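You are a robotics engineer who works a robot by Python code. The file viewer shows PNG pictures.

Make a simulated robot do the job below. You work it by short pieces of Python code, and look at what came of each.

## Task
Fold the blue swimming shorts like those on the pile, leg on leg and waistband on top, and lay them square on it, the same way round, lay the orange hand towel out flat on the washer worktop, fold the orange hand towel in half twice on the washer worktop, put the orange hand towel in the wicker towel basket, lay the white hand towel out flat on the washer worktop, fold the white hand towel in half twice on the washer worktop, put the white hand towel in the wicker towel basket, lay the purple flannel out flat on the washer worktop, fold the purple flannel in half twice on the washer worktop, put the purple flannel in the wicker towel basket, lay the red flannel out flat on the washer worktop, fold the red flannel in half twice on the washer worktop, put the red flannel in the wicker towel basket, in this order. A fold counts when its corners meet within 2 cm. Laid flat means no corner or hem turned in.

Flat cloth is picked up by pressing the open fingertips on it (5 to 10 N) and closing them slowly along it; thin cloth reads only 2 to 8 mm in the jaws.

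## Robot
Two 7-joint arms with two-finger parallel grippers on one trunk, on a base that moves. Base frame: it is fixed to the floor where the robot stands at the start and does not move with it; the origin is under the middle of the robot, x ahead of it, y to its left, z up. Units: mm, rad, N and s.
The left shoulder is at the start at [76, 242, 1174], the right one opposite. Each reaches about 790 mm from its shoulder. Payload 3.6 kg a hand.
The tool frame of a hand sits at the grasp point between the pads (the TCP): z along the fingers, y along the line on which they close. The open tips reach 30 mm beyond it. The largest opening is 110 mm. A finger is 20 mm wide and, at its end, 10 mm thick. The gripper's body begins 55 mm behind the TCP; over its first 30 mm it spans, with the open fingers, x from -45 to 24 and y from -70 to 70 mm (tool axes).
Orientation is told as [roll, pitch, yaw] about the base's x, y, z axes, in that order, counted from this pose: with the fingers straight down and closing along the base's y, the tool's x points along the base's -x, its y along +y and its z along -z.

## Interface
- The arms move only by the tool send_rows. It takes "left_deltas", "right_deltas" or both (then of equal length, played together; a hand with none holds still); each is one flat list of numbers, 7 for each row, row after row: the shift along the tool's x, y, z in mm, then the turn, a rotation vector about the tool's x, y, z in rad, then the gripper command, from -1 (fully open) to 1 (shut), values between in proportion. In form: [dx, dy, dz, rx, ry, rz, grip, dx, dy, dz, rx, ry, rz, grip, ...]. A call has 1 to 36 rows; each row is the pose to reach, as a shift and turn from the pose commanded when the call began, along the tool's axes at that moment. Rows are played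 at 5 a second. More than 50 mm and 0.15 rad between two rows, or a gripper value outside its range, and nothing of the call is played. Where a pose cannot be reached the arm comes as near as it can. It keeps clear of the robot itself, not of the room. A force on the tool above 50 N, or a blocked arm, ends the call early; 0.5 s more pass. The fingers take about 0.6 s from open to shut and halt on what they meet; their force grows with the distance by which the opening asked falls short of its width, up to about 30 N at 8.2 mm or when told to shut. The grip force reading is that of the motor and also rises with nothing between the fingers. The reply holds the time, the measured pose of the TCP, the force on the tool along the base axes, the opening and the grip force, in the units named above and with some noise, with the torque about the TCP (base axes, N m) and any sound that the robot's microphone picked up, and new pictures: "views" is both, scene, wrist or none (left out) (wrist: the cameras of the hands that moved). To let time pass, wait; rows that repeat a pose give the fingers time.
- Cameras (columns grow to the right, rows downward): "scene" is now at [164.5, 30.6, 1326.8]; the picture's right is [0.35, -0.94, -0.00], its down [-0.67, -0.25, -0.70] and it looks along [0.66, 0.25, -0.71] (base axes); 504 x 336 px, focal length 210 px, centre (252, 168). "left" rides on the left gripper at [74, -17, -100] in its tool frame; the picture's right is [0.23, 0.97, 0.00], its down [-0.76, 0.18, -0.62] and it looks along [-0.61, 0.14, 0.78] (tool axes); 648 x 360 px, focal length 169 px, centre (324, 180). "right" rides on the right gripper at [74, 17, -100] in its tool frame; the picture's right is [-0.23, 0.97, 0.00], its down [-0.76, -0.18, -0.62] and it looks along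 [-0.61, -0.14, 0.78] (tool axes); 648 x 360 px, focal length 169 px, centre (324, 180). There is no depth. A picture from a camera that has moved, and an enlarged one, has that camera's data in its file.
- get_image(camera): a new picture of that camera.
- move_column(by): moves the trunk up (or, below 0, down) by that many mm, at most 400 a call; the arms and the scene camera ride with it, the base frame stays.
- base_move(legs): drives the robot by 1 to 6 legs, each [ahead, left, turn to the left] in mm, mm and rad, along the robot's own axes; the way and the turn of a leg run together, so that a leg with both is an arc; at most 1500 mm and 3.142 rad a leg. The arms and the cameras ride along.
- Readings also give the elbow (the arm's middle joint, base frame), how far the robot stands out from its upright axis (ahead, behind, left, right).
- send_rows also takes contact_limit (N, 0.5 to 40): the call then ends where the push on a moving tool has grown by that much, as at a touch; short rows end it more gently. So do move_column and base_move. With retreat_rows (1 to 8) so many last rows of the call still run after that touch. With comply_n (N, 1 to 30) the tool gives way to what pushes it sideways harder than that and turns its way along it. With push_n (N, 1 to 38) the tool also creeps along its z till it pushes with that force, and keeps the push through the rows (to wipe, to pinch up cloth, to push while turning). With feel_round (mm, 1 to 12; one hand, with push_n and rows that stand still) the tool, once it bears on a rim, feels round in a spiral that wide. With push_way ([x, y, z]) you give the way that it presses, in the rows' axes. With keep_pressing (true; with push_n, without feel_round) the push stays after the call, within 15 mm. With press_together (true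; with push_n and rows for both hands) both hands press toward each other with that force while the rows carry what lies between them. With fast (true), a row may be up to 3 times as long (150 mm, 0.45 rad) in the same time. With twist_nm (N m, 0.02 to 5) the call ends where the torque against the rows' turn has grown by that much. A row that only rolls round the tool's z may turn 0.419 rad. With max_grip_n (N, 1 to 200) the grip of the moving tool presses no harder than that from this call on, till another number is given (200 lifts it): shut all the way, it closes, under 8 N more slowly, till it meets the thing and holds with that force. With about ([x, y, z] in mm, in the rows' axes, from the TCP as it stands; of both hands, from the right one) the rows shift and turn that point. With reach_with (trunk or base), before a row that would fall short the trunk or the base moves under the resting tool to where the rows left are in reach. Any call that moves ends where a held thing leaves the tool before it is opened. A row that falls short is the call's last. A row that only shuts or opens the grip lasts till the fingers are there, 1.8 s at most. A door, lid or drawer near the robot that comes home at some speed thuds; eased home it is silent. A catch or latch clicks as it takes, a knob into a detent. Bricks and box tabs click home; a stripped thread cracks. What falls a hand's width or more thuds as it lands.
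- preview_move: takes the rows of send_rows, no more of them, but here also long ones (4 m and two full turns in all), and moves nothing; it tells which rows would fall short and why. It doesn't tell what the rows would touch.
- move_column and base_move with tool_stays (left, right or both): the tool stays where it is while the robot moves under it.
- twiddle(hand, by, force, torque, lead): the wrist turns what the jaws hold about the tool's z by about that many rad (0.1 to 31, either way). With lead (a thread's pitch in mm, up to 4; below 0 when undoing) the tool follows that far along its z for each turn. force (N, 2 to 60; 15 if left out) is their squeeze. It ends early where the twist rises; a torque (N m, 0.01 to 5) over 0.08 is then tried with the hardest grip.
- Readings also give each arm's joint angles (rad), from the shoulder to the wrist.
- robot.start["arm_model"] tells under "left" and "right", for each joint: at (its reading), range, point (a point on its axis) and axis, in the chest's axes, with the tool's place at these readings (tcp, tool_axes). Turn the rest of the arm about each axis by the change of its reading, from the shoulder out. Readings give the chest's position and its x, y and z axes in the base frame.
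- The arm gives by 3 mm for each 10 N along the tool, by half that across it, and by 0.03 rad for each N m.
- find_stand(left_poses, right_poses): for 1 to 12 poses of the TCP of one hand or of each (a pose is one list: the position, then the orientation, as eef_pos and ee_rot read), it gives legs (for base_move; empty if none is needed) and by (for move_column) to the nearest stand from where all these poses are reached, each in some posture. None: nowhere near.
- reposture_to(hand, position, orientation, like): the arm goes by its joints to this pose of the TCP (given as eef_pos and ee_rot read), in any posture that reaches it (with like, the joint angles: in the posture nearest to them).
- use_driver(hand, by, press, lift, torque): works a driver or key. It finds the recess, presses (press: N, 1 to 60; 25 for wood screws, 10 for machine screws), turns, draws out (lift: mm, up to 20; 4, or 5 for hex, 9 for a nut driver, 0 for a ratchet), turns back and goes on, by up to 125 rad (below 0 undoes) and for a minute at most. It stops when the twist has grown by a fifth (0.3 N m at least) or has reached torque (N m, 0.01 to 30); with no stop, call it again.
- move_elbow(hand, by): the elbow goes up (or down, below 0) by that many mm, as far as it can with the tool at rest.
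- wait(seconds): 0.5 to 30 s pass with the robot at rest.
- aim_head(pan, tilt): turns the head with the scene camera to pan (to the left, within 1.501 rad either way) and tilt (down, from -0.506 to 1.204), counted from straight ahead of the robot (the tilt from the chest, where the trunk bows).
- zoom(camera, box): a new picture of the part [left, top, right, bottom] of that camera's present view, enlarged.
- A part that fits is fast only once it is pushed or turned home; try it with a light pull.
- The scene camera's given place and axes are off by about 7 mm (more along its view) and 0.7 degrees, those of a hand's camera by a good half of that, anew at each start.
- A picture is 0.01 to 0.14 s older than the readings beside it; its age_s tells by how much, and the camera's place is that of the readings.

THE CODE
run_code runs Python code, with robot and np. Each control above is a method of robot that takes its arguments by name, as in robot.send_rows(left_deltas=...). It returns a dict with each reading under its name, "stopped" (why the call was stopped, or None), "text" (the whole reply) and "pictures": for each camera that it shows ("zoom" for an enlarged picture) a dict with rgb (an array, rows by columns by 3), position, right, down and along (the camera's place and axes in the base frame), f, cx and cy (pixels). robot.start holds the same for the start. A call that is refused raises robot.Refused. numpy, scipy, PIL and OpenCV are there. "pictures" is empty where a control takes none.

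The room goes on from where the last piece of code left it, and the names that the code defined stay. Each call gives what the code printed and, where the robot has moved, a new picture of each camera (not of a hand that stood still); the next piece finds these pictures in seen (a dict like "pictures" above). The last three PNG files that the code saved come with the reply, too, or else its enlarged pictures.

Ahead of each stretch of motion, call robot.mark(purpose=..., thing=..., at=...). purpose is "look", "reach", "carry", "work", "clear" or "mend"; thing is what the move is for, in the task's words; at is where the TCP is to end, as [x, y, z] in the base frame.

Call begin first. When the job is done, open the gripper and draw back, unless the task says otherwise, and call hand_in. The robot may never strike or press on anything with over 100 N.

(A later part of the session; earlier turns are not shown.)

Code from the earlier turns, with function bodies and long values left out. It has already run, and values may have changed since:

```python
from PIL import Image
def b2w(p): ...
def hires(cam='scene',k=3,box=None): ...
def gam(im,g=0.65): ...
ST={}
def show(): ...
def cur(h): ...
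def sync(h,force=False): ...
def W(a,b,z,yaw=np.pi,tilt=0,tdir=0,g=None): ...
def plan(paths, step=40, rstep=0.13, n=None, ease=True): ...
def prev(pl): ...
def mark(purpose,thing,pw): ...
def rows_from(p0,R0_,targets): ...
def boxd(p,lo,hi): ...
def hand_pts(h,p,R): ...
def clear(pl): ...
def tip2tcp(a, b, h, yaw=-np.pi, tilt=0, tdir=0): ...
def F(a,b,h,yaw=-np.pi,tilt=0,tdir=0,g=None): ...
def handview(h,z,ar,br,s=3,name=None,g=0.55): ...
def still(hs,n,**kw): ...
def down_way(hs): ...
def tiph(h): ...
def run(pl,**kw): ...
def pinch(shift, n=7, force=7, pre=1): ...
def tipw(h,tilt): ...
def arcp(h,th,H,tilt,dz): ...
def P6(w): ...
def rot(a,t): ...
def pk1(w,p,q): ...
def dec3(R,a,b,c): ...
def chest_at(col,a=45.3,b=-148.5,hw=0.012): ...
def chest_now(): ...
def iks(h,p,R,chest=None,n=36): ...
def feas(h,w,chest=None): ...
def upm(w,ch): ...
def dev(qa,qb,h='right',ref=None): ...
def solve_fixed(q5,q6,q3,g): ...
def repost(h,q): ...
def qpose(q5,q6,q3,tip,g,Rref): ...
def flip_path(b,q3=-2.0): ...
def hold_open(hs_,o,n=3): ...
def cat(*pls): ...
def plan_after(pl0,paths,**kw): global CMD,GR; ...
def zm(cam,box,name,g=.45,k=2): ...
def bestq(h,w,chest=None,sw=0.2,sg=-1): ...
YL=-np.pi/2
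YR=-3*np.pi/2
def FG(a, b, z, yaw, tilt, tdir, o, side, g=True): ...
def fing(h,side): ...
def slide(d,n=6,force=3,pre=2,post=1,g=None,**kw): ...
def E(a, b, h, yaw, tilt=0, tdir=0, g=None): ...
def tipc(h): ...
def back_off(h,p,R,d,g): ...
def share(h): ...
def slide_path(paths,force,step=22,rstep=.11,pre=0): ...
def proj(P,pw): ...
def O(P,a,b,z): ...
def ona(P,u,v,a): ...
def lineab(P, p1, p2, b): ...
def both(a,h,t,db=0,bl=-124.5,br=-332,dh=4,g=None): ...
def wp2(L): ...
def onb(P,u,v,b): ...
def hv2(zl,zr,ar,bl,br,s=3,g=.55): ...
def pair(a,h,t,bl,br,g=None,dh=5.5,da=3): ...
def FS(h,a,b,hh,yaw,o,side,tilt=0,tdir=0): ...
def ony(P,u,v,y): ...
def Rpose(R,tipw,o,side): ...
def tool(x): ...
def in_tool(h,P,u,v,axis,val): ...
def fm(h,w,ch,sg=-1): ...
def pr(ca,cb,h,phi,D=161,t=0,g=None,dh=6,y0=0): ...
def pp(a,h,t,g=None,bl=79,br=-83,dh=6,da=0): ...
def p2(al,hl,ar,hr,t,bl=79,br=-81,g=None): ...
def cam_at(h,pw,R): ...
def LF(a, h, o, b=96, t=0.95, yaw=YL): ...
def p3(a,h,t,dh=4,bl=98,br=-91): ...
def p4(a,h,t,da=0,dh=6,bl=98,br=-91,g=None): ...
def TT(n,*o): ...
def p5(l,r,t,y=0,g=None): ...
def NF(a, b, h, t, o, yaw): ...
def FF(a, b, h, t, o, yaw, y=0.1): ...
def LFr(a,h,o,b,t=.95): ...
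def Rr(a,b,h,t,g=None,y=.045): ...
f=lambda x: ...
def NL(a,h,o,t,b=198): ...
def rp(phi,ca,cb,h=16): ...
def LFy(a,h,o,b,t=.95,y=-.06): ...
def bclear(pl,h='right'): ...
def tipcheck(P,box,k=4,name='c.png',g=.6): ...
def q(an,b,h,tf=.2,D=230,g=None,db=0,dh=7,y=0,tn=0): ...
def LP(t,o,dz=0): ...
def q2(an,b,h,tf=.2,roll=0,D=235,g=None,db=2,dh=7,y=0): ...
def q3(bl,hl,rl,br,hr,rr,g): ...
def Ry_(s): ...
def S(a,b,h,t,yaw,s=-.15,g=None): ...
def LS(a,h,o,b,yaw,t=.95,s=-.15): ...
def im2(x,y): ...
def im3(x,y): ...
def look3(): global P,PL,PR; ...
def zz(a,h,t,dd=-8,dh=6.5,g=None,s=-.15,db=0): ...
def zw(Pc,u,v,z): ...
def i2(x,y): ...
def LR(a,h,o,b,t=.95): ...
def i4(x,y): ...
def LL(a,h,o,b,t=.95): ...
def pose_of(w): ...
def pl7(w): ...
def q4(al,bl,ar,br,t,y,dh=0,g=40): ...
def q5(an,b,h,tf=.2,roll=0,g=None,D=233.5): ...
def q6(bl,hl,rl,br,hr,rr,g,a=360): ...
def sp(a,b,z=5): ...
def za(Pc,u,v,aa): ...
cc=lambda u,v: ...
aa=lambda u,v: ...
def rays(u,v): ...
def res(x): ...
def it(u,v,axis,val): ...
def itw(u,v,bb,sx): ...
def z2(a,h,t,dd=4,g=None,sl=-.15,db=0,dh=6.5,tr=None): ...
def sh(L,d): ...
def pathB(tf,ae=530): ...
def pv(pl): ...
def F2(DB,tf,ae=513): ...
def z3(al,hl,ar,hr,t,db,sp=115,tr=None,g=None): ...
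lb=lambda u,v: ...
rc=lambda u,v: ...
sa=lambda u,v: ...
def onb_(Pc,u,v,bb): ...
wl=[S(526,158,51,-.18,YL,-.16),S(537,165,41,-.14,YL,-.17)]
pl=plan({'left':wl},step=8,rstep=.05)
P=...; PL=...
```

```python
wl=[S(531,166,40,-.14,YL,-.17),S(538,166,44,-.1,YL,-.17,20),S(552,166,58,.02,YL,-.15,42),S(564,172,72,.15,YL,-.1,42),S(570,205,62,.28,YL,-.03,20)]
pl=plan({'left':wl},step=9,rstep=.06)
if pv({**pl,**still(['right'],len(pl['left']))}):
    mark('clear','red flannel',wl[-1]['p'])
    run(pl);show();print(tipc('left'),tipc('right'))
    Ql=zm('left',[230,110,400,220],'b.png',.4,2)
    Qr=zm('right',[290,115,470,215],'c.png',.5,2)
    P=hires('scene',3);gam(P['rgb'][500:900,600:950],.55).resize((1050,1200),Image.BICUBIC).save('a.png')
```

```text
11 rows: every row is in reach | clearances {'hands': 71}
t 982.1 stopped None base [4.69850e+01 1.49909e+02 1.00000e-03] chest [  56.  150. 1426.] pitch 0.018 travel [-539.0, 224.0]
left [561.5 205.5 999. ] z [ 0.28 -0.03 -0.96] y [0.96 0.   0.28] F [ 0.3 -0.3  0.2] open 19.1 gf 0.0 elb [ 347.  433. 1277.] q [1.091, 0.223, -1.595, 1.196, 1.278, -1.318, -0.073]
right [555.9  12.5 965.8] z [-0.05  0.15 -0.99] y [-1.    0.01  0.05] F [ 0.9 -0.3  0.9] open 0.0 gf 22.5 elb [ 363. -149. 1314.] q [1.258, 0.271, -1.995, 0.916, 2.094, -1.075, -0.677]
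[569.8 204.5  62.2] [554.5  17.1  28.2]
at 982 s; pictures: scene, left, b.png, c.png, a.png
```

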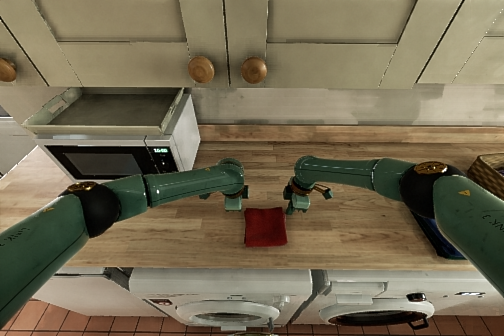

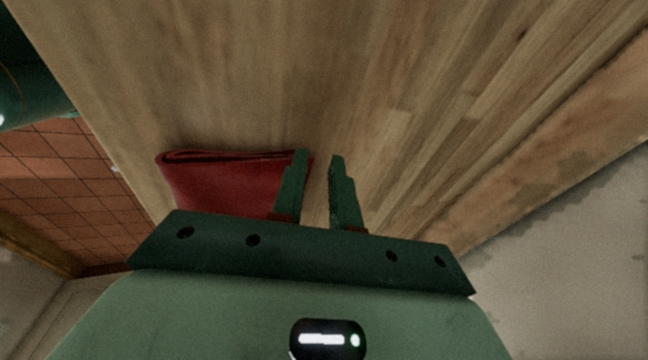

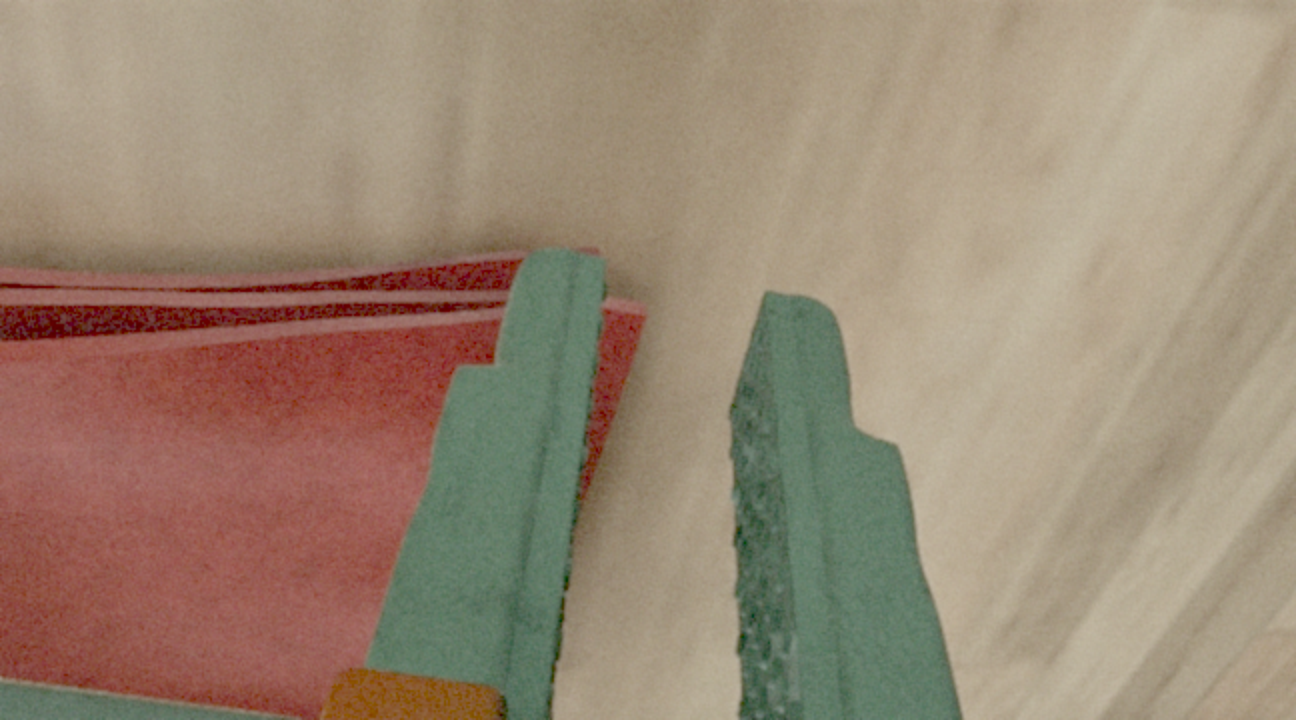

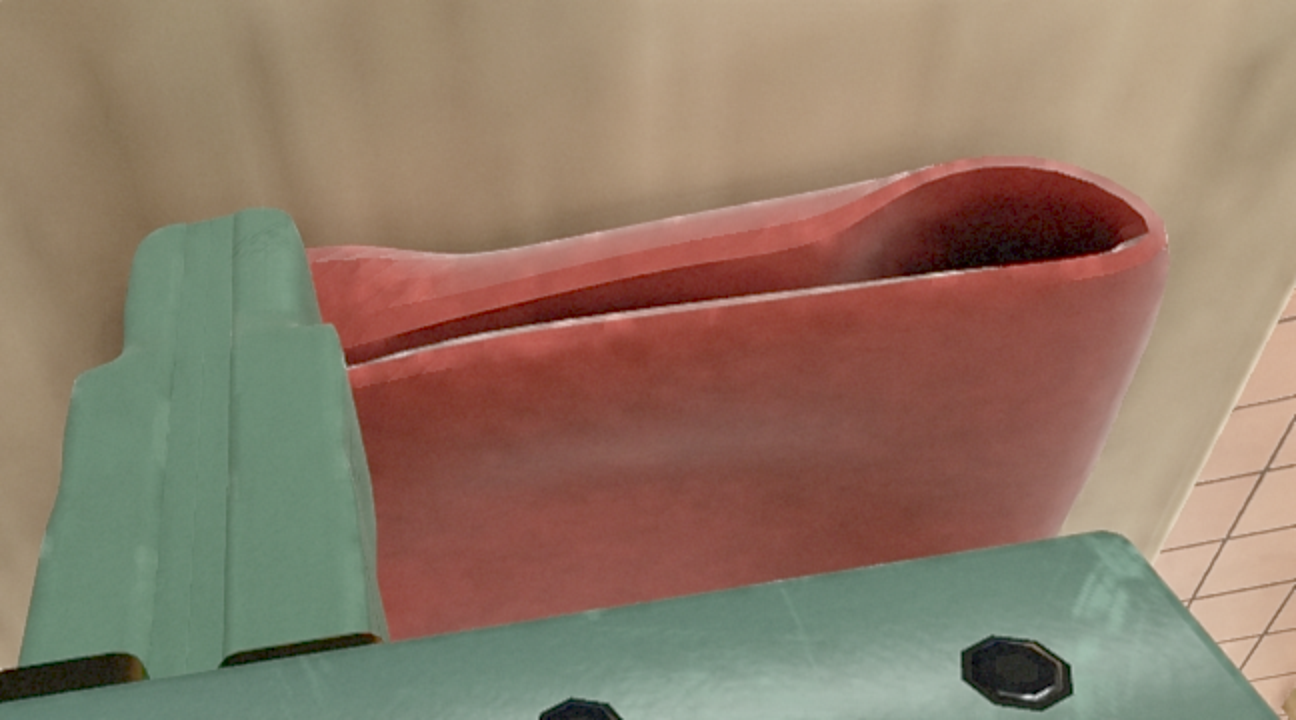

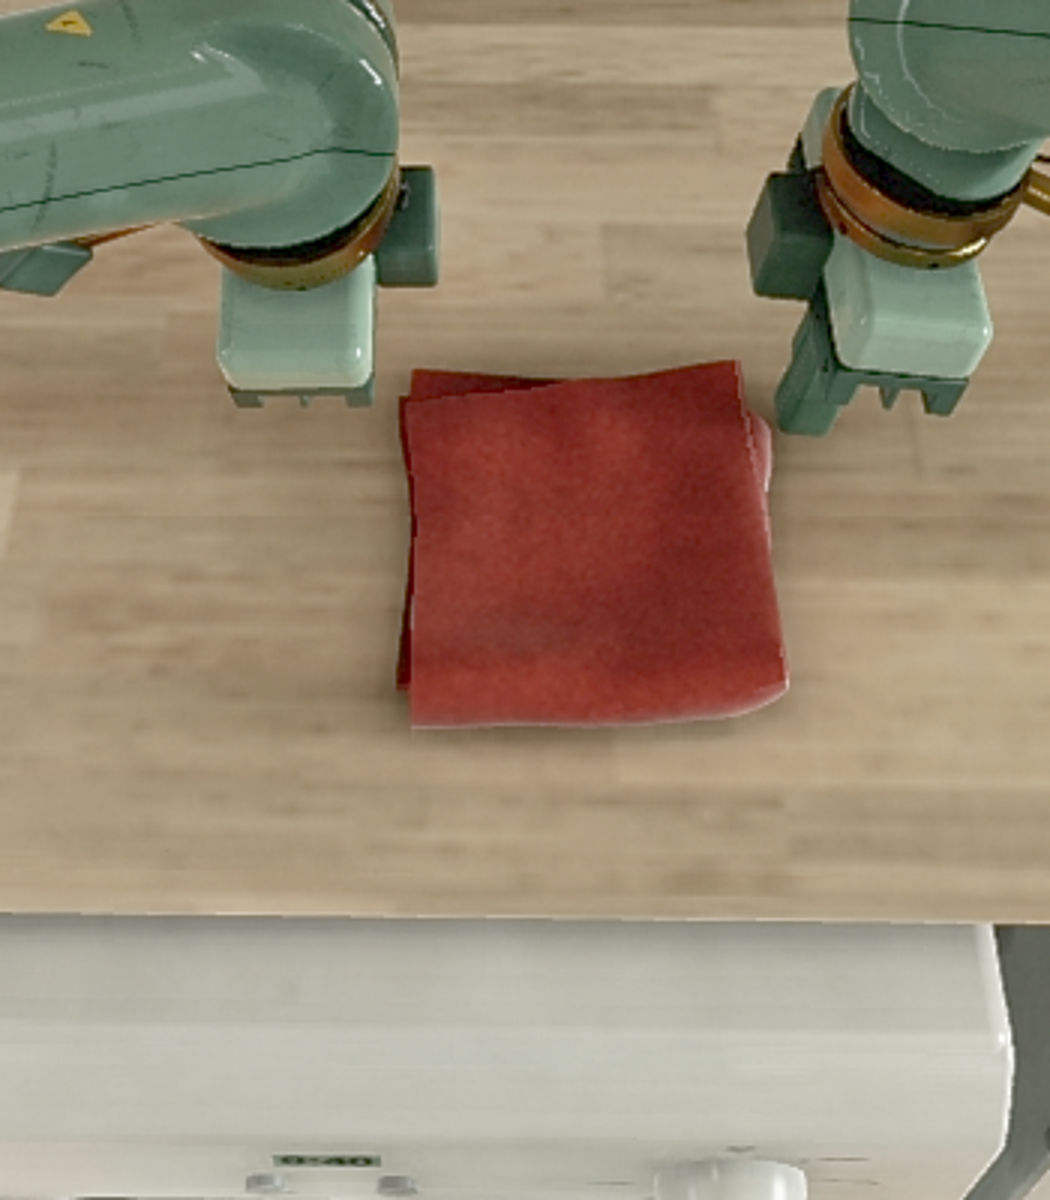

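```python
Qs=zm('scene',[240,202,264,218],'a.png',.4,2)
```

```text
at 982 s; pictures: a.png
```

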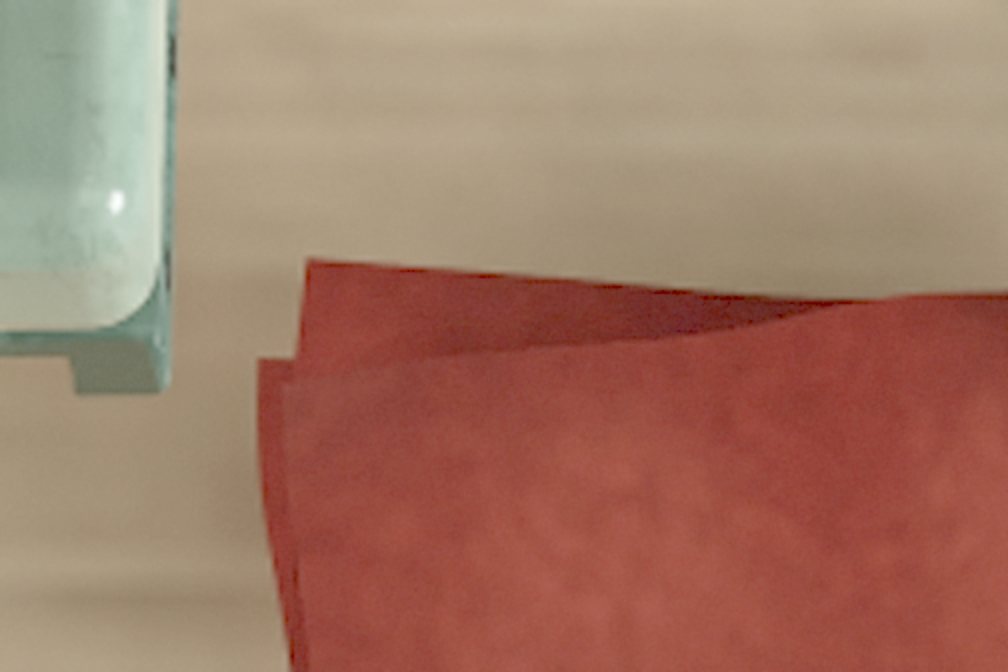

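```python
print('T',zw(Qs,259,359,5),'inner up',zw(Qs,308,259,11),'outer up',zw(Qs,283,386,17))
TT('T',(Qs,259,359),(Ql,600,252));TT('IU',(Qs,308,259),(Ql,645,316))
stop=S(577,191,5,.3,YL,0,0)
plL=plan({'left':[S(574,198,30,.3,YL,0,0),stop]},step=14)
plR=plan({'right':[S(553,10,22,.05,YR,-.45,0),S(552,12,14,.1,YR,-.7,0),S(552,48,14,.1,YR,-.7,0)]},n=len(plL['left']))
pv(plL);pv(plR)
```

```text
T [579.6 180.1   5. ] inner up [589.3 174.5  11. ] outer up [568.4 176.7  17. ]
T [569.8 180.4  16.6] [2.2 2.2]
IU [576.7 174.6  26.6] [1.9 1.9]
6 rows: every row is in reach | clearances {}
7 rows: every row is in reach | clearances {}
at 982 s; pictures: scene
```

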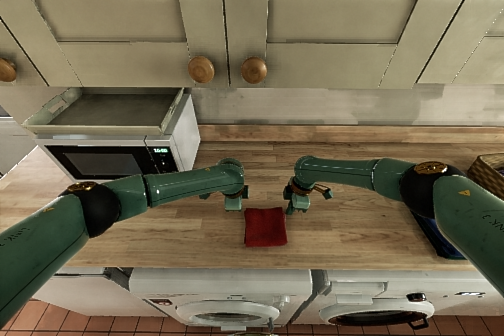

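```python
wl=[S(574,201,32,.28,YL,0,0),S(576,197,9,.25,YL,0,0)]
wr=[S(553,13,22,0,YR,-.26,0),S(552,12,14,.03,YR,-.36,0)]
pl=plan({'left':wl,'right':wr},step=14,rstep=.07)
if pv(pl):
    mark('mend','red flannel',wl[-1]['p'])
    run(pl)
    pl=plan({'left':[S(576,196,-2,.25,YL,0,0)]},n=5,ease=False);r=run(pl,contact_limit=1.5);print('left',tipc('left'),b2w(ST['left_ft_force']).round(1))
    mark('mend','red flannel',wr[-1]['p'])
    pl=plan({'right':[S(552,12,0,.03,YR,-.36,0)]},n=6,ease=False);r=run(pl,contact_limit=1.5);print('right',tipc('right'),b2w(ST['right_ft_force']).round(1))
    Ql=zm('left',[230,110,400,220],'b.png',.4,2)
    Qr=zm('right',[290,115,470,215],'c.png',.5,2)
    P=hires('scene',3);gam(P['rgb'][500:900,600:950],.55).resize((1050,1200),Image.BICUBIC).save('a.png')
```

```text
6 rows: every row is in reach | clearances {}
STOPPED stopped in row 5 (left hand): the force on the tool changed by as much as was asked; the commanded pose now lies on the row's line, as far along as the tool got
left [575.2 195.3   3.2] [-0.4  0.2  1.9]
STOPPED stopped in row 5 (right hand): the force on the tool changed by as much as was asked; the commanded pose now lies on the row's line, as far along as the tool got
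right [552.   11.4   8.9] [ 0.9 -0.4  1.7]
at 987 s; pictures: scene, right, left, b.png, c.png, a.png
```

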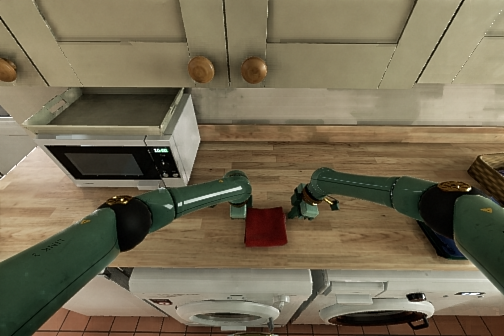

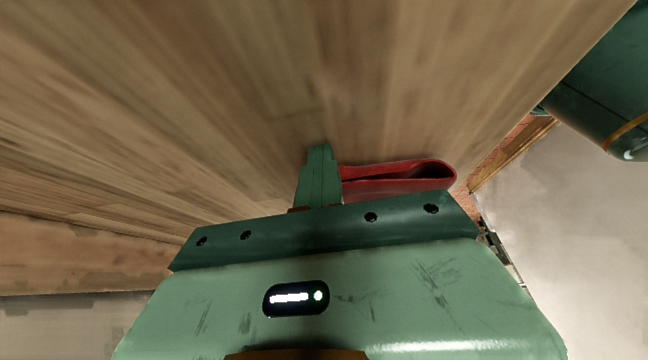

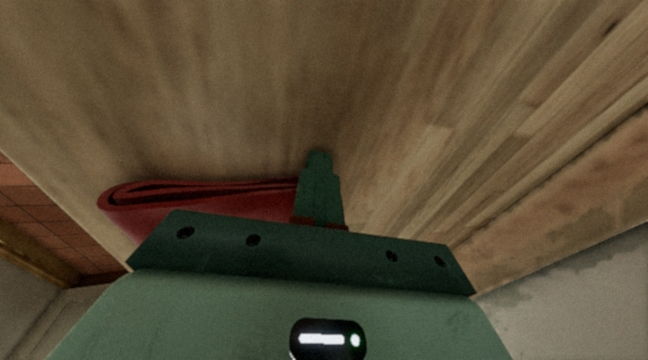

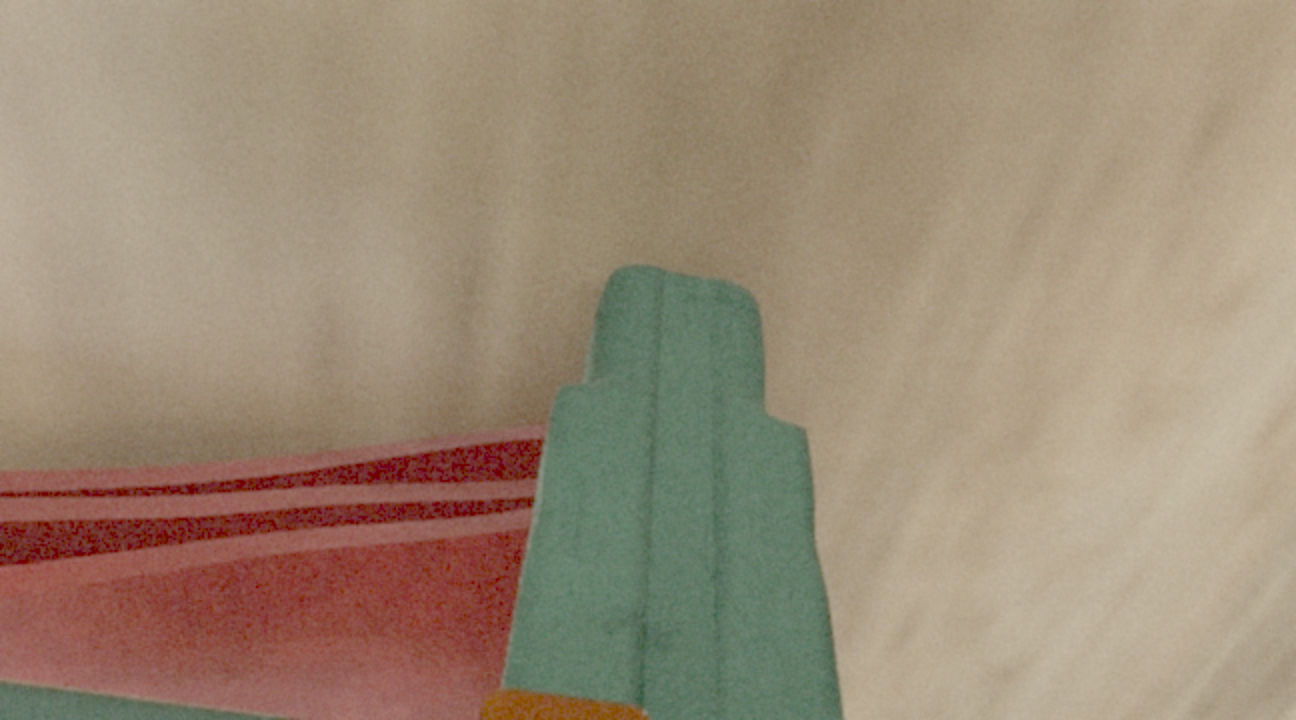

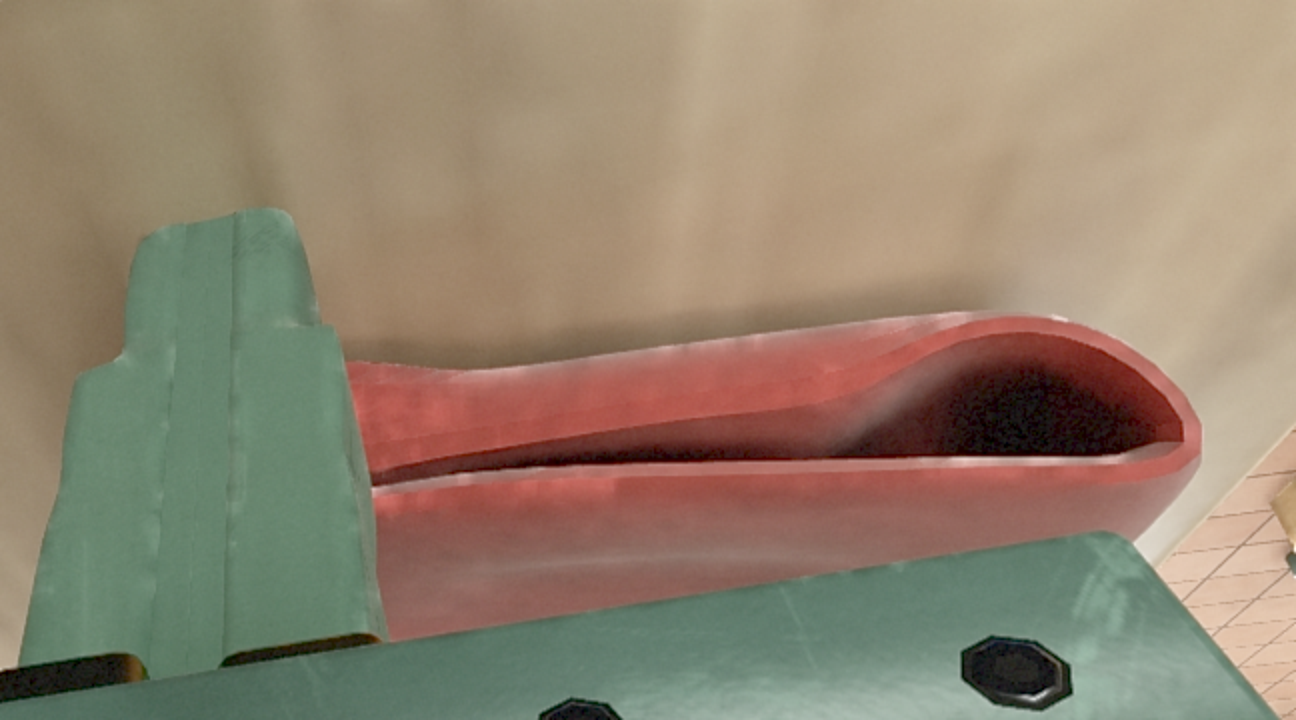

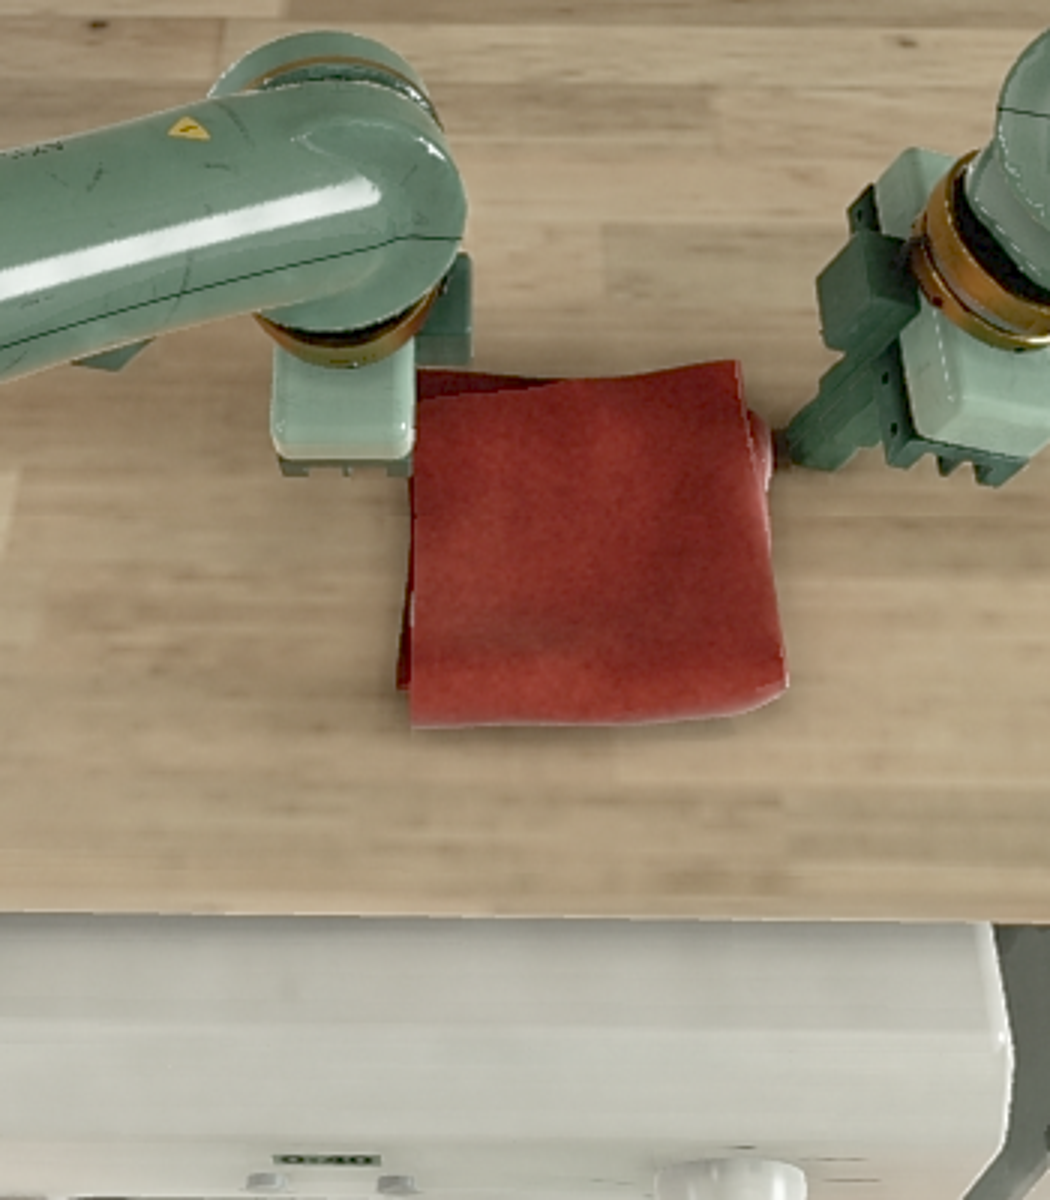

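```python
pl=plan({'left':[S(576,190,3.2,.25,YL,0,0),S(576,189.5,3.2,.25,YL,0,0)],'right':[S(552,18,9.2,.03,YR,-.36,0),S(552,33,9.2,.03,YR,-.36,0)]},step=4)
if pv(pl):
    mark('mend','red flannel',S(552,33,9.2,.03,YR,-.36,0)['p'])
    run(pl);show();print(tipc('left'),tipc('right'))
    Ql=zm('left',[85,140,355,260],'b.png',.4,2)
    Qr=zm('right',[290,115,470,215],'c.png',.5,2)
    P=hires('scene',3);gam(P['rgb'][500:900,600:950],.55).resize((1050,1200),Image.BICUBIC).save('a.png')
```

```text
7 rows: every row is in reach | clearances {}
t 988.2 stopped None base [4.69850e+01 1.49909e+02 1.00000e-03] chest [  56.  150. 1425.] pitch 0.018 travel [-539.0, 224.0]
left [568.2 190.3 940.9] z [ 0.25 -0.   -0.97] y [ 0.97 -0.    0.25] F [0.3 0.  0.2] open 0.0 gf 22.4 elb [ 336.  373. 1252.] q [1.005, 0.031, -1.593, 0.817, 1.243, -1.18, -0.262]
right [551.1  22.2 945.1] z [ 0.03  0.35 -0.94] y [-1.    0.   -0.03] F [ 0.9 -0.4  0.9] open 0.0 gf 23.8 elb [ 345. -174. 1288.] q [1.143, 0.358, -1.859, 0.955, 2.058, -0.876, -0.892]
[575.6 190.2   3.8] [552.   32.8   9. ]
at 988 s; pictures: scene, right, left, b.png, c.png, a.png
```

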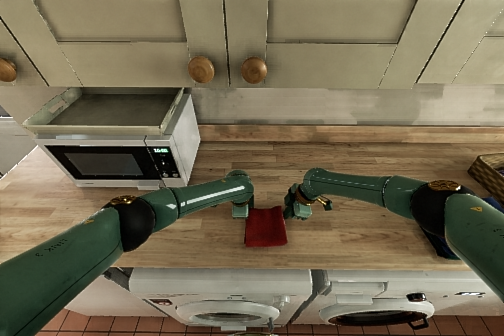

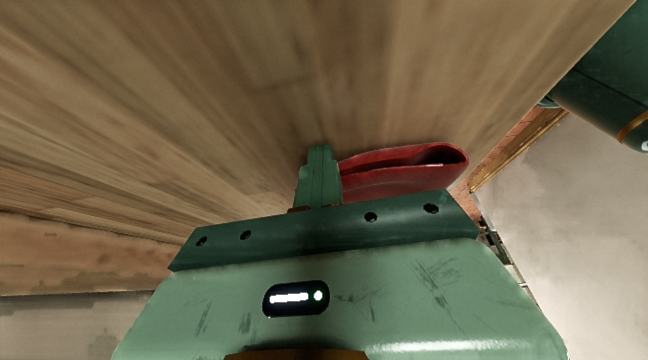

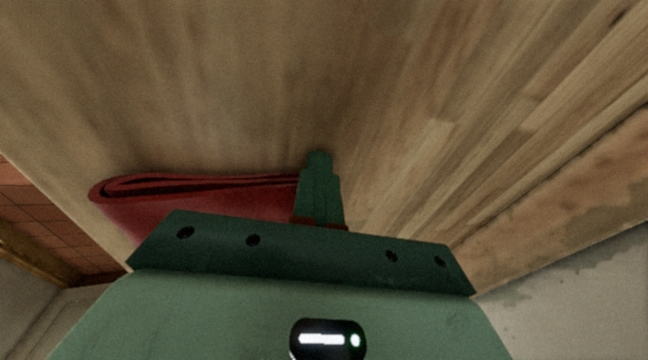

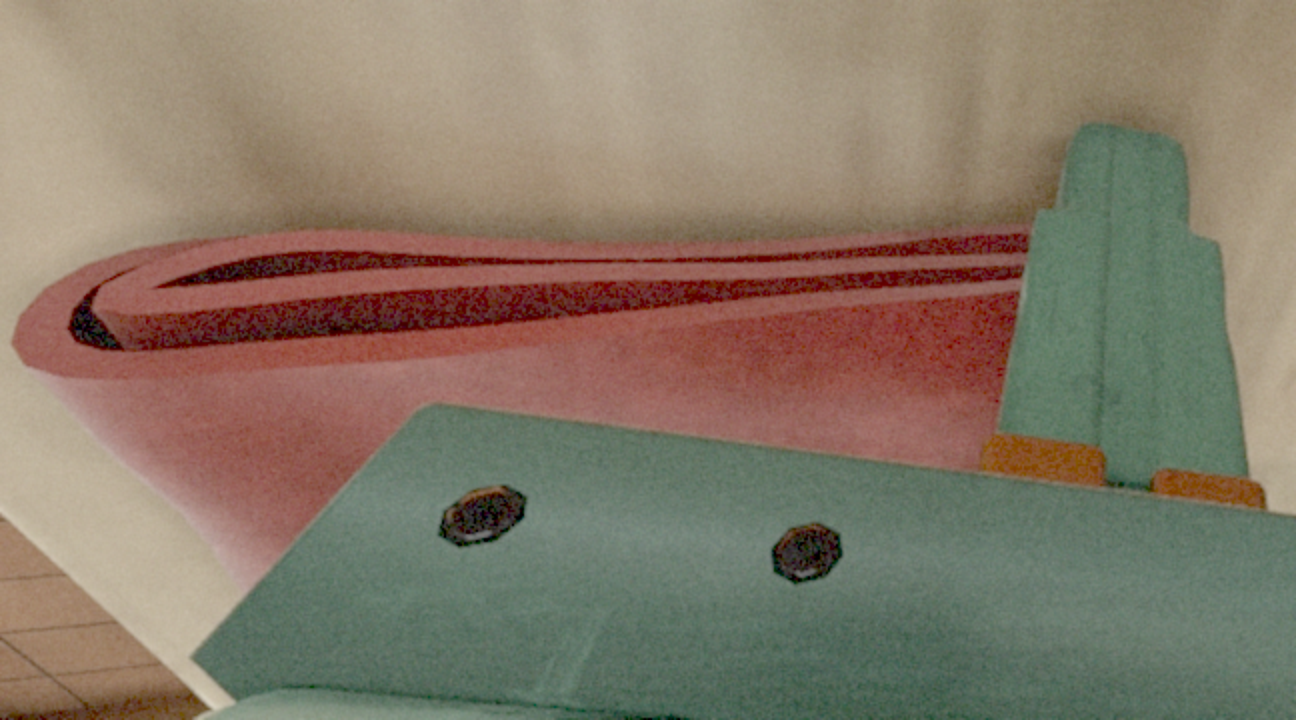

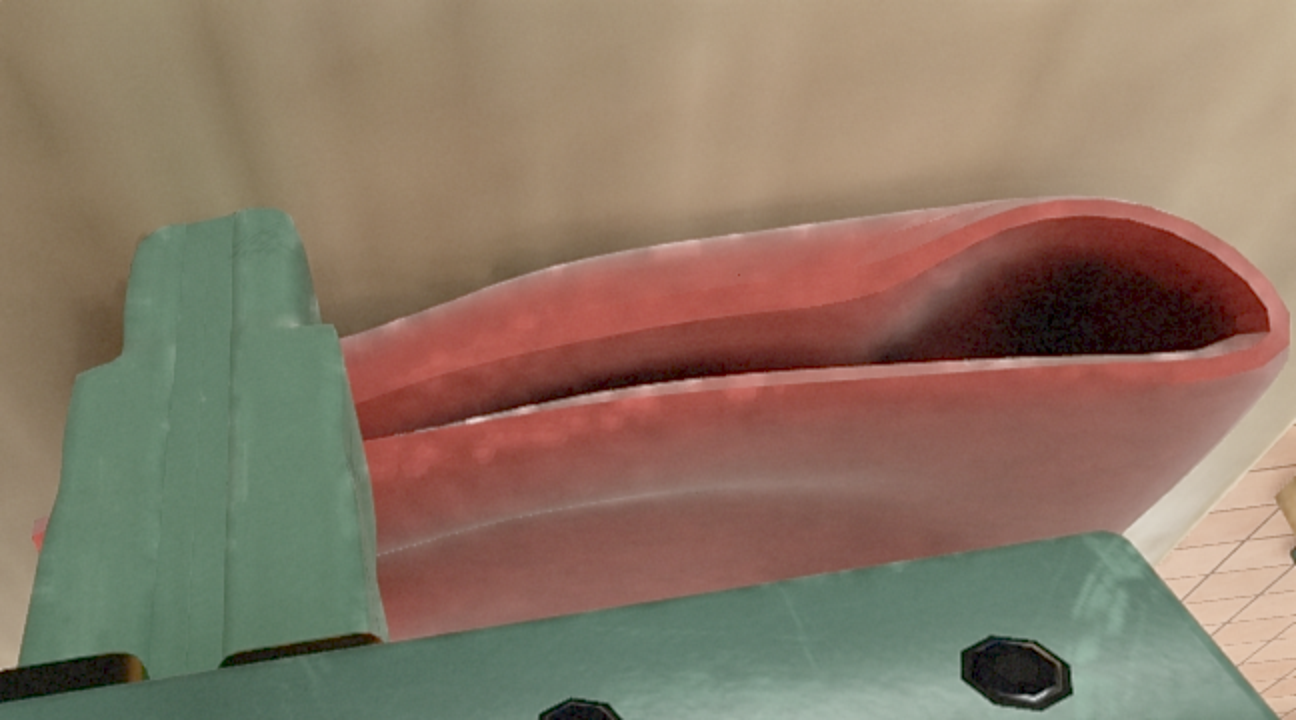

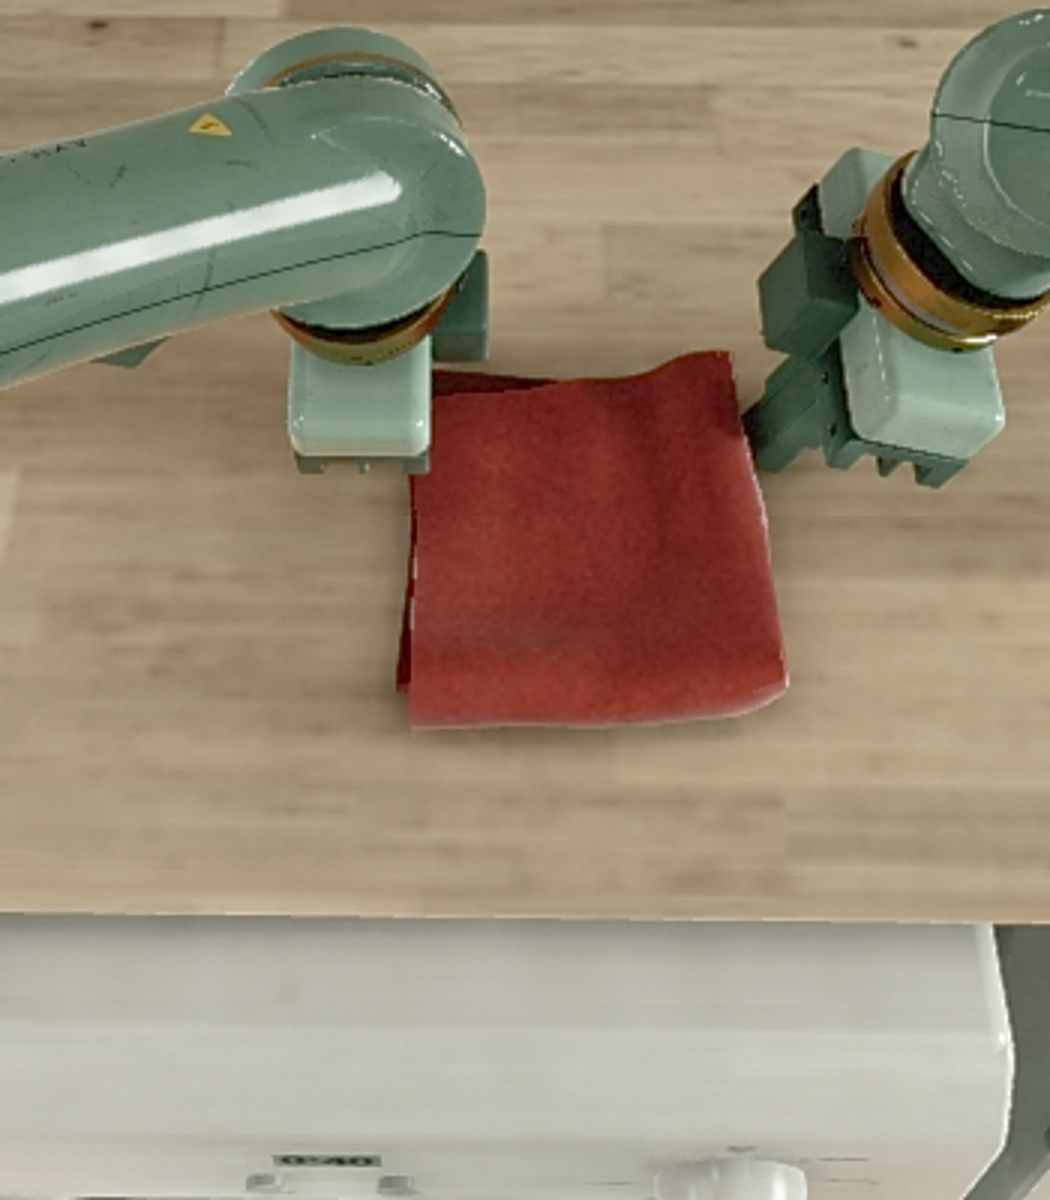

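```python
Ql0=zm('left',[215,160,305,210],'d.png',.35,2)
pl=plan({'right':[S(552,38,10,.03,YR,-.46,0),S(552,43.5,10.8,.03,YR,-.56,0)]},step=3.5,rstep=.05)
if pv(pl):
    mark('mend','red flannel',S(552,43.5,10.8,.03,YR,-.56,0)['p'])
    run(pl);show();print(tipc('left'),tipc('right'))
    Ql=zm('left',[215,160,305,210],'b.png',.35,2)
    im=Image.new('RGB',(1296,1000));im.paste(Image.open('d.png').crop((0,100,1296,600)),(0,0));im.paste(Image.open('b.png').crop((0,100,1296,600)),(0,500));im.save('b.png')
    Qr=zm('right',[280,115,460,215],'c.png',.5,2)
    P=hires('scene',3);gam(P['rgb'][500:900,600:950],.55).resize((1050,1200),Image.BICUBIC).save('a.png')
```

```text
6 rows: every row is in reach | clearances {}
t 989.7 stopped None base [4.69850e+01 1.49909e+02 1.00000e-03] chest [  56.  150. 1426.] pitch 0.018 travel [-539.0, 224.0]
left [568.3 189.8 940.6] z [ 0.25 -0.   -0.97] y [ 0.97 -0.    0.25] F [ 0.4 -0.2  0.1] open 0.0 gf 22.4 elb [ 335.  373. 1252.] q [1.004, 0.03, -1.593, 0.81, 1.244, -1.176, -0.265]
right [551.3  27.  945. ] z [ 0.02  0.53 -0.85] y [-1.    0.   -0.03] F [ 0.  -1.6  3.2] open 0.0 gf 23.3 elb [ 329. -182. 1264.] q [1.03, 0.387, -1.66, 0.874, 2.224, -0.911, -1.171]
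[575.7 189.8   3.5] [552.1  42.8  11.5]
at 990 s; pictures: scene, right, b.png, c.png, a.png
```

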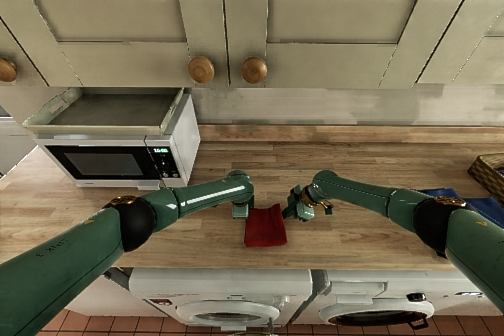

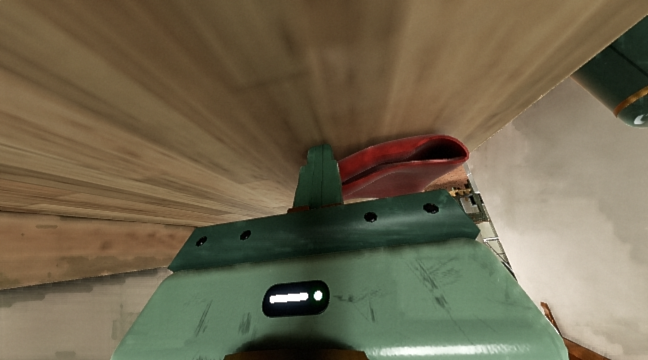

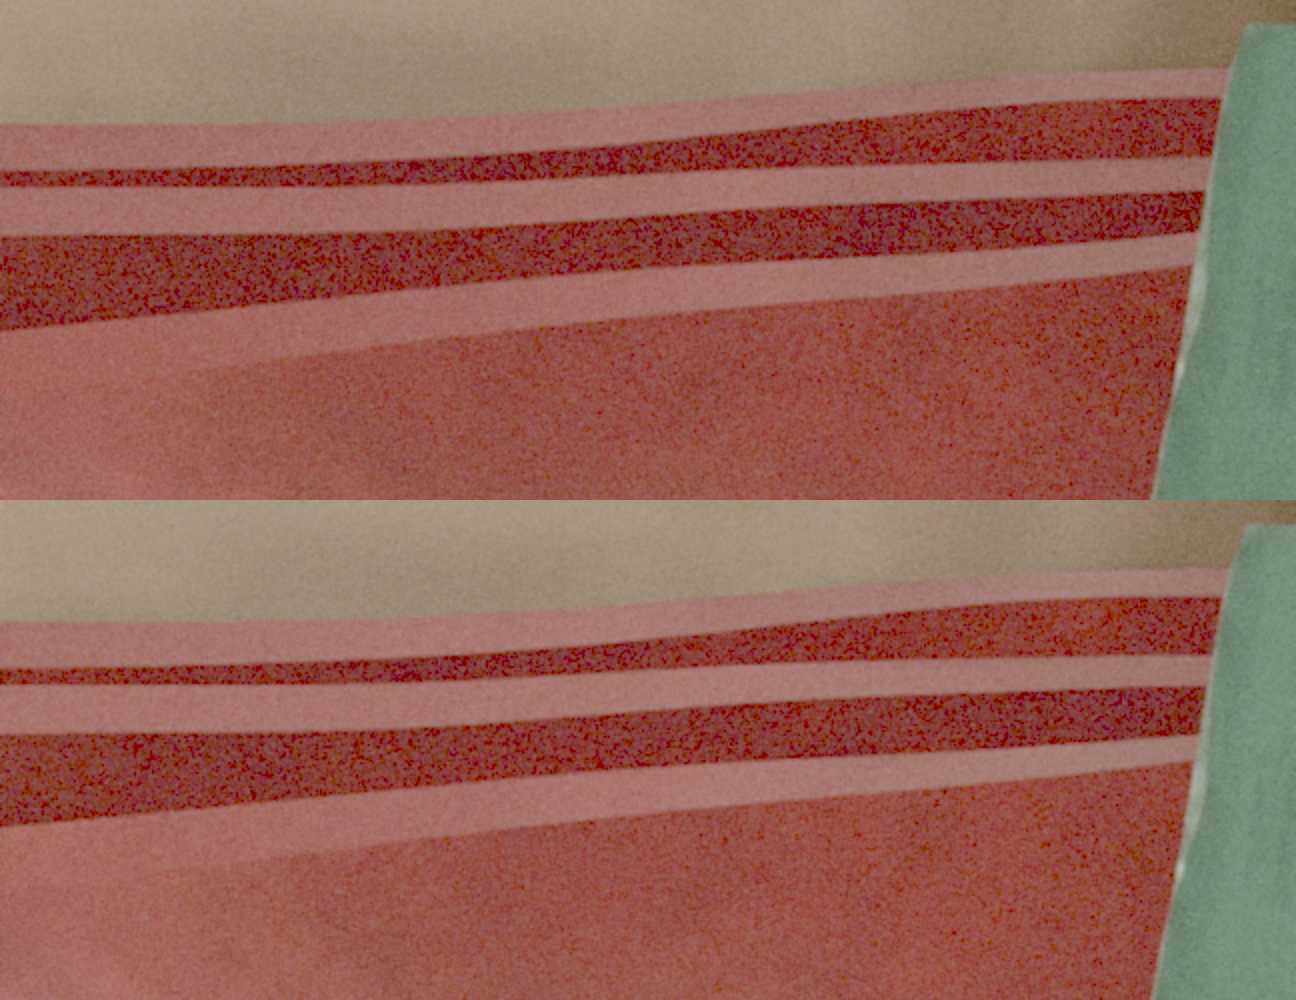

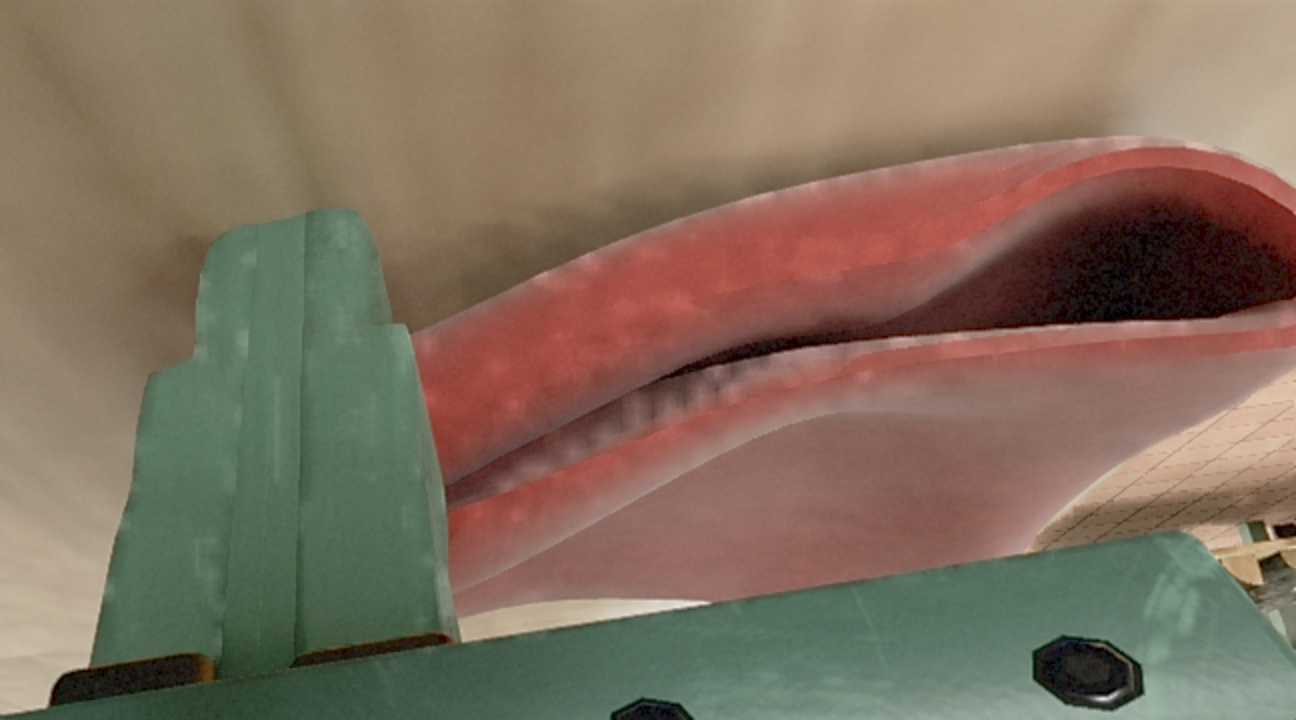

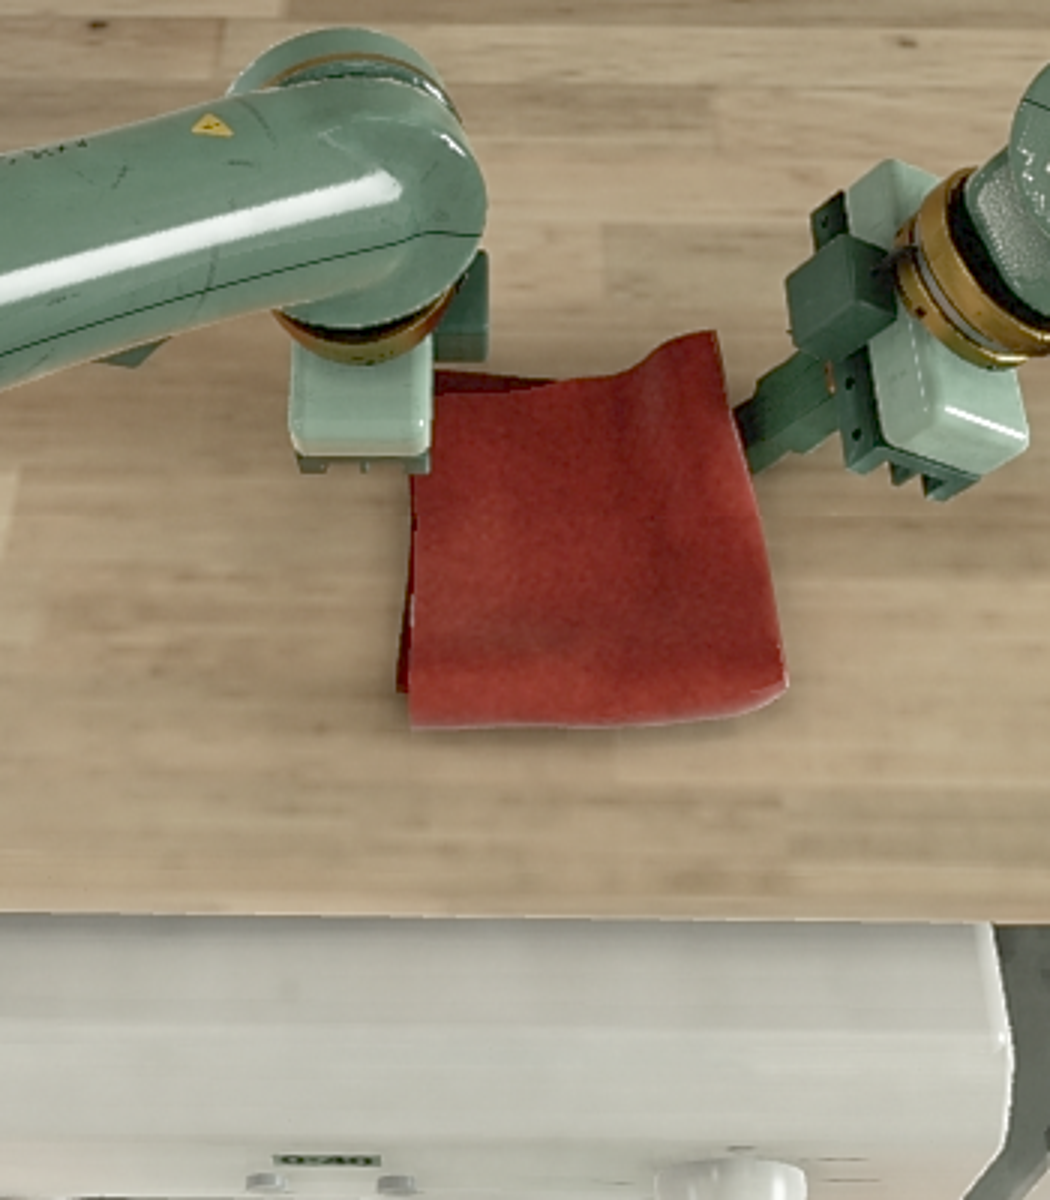

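```python
wl=[S(574,197,14,.25,YL,0,0),S(555,225,50,.35,YL,-.05,10),S(480,290,90,.5,YL,-.12,30),S(400,330,95,.6,YL,-.15,44)]
wr=[S(552,27,12.5,.03,YR,-.5,0),S(551,8,22,.03,YR,-.4,0),S(540,12,70,.02,YR+.35,-.22,25),S(525,55,85,0,YR+.9,-.08,50)]
pl=plan({'left':wl,'right':wr},step=26,rstep=.11)
if pv(pl):
    mark('clear','red flannel',wr[-1]['p'])
    run(pl);show();print(tipc('left'),tipc('right'))
    PR=hires('right',2);gam(PR['rgb'][100:500,350:950],.45).resize((1500,1000),Image.BICUBIC).save('c.png')
    P=hires('scene',3);gam(P['rgb'][500:900,600:950],.55).resize((1050,1200),Image.BICUBIC).save('a.png')
```

```text
14 rows: every row is in reach | clearances {}
t 993.4 stopped None base [4.69850e+01 1.49909e+02 1.00000e-03] chest [  56.  150. 1425.] pitch 0.018 travel [-539.0, 224.0]
left [ 382.8  335.5 1027.7] z [ 0.56 -0.15 -0.82] y [ 0.82 -0.    0.57] F [ 0.4 -0.1  0.2] open 43.0 gf 0.1 elb [ 216.  630. 1279.] q [0.803, 0.956, -1.676, 2.234, 0.468, -1.318, 0.4]
right [ 526.9   54.5 1023. ] z [-0.06  0.05 -1.  ] y [-0.62 -0.78  0.  ] F [ 0.7 -0.   0.9] open 51.0 gf 0.0 elb [ 374. -151. 1348.] q [1.372, 0.279, -1.953, 1.208, 1.969, -1.274, -1.176]
[399.6 331.   95.2] [525.   56.   85.1]
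at 993 s; pictures: scene, right, left, c.png, a.png
```

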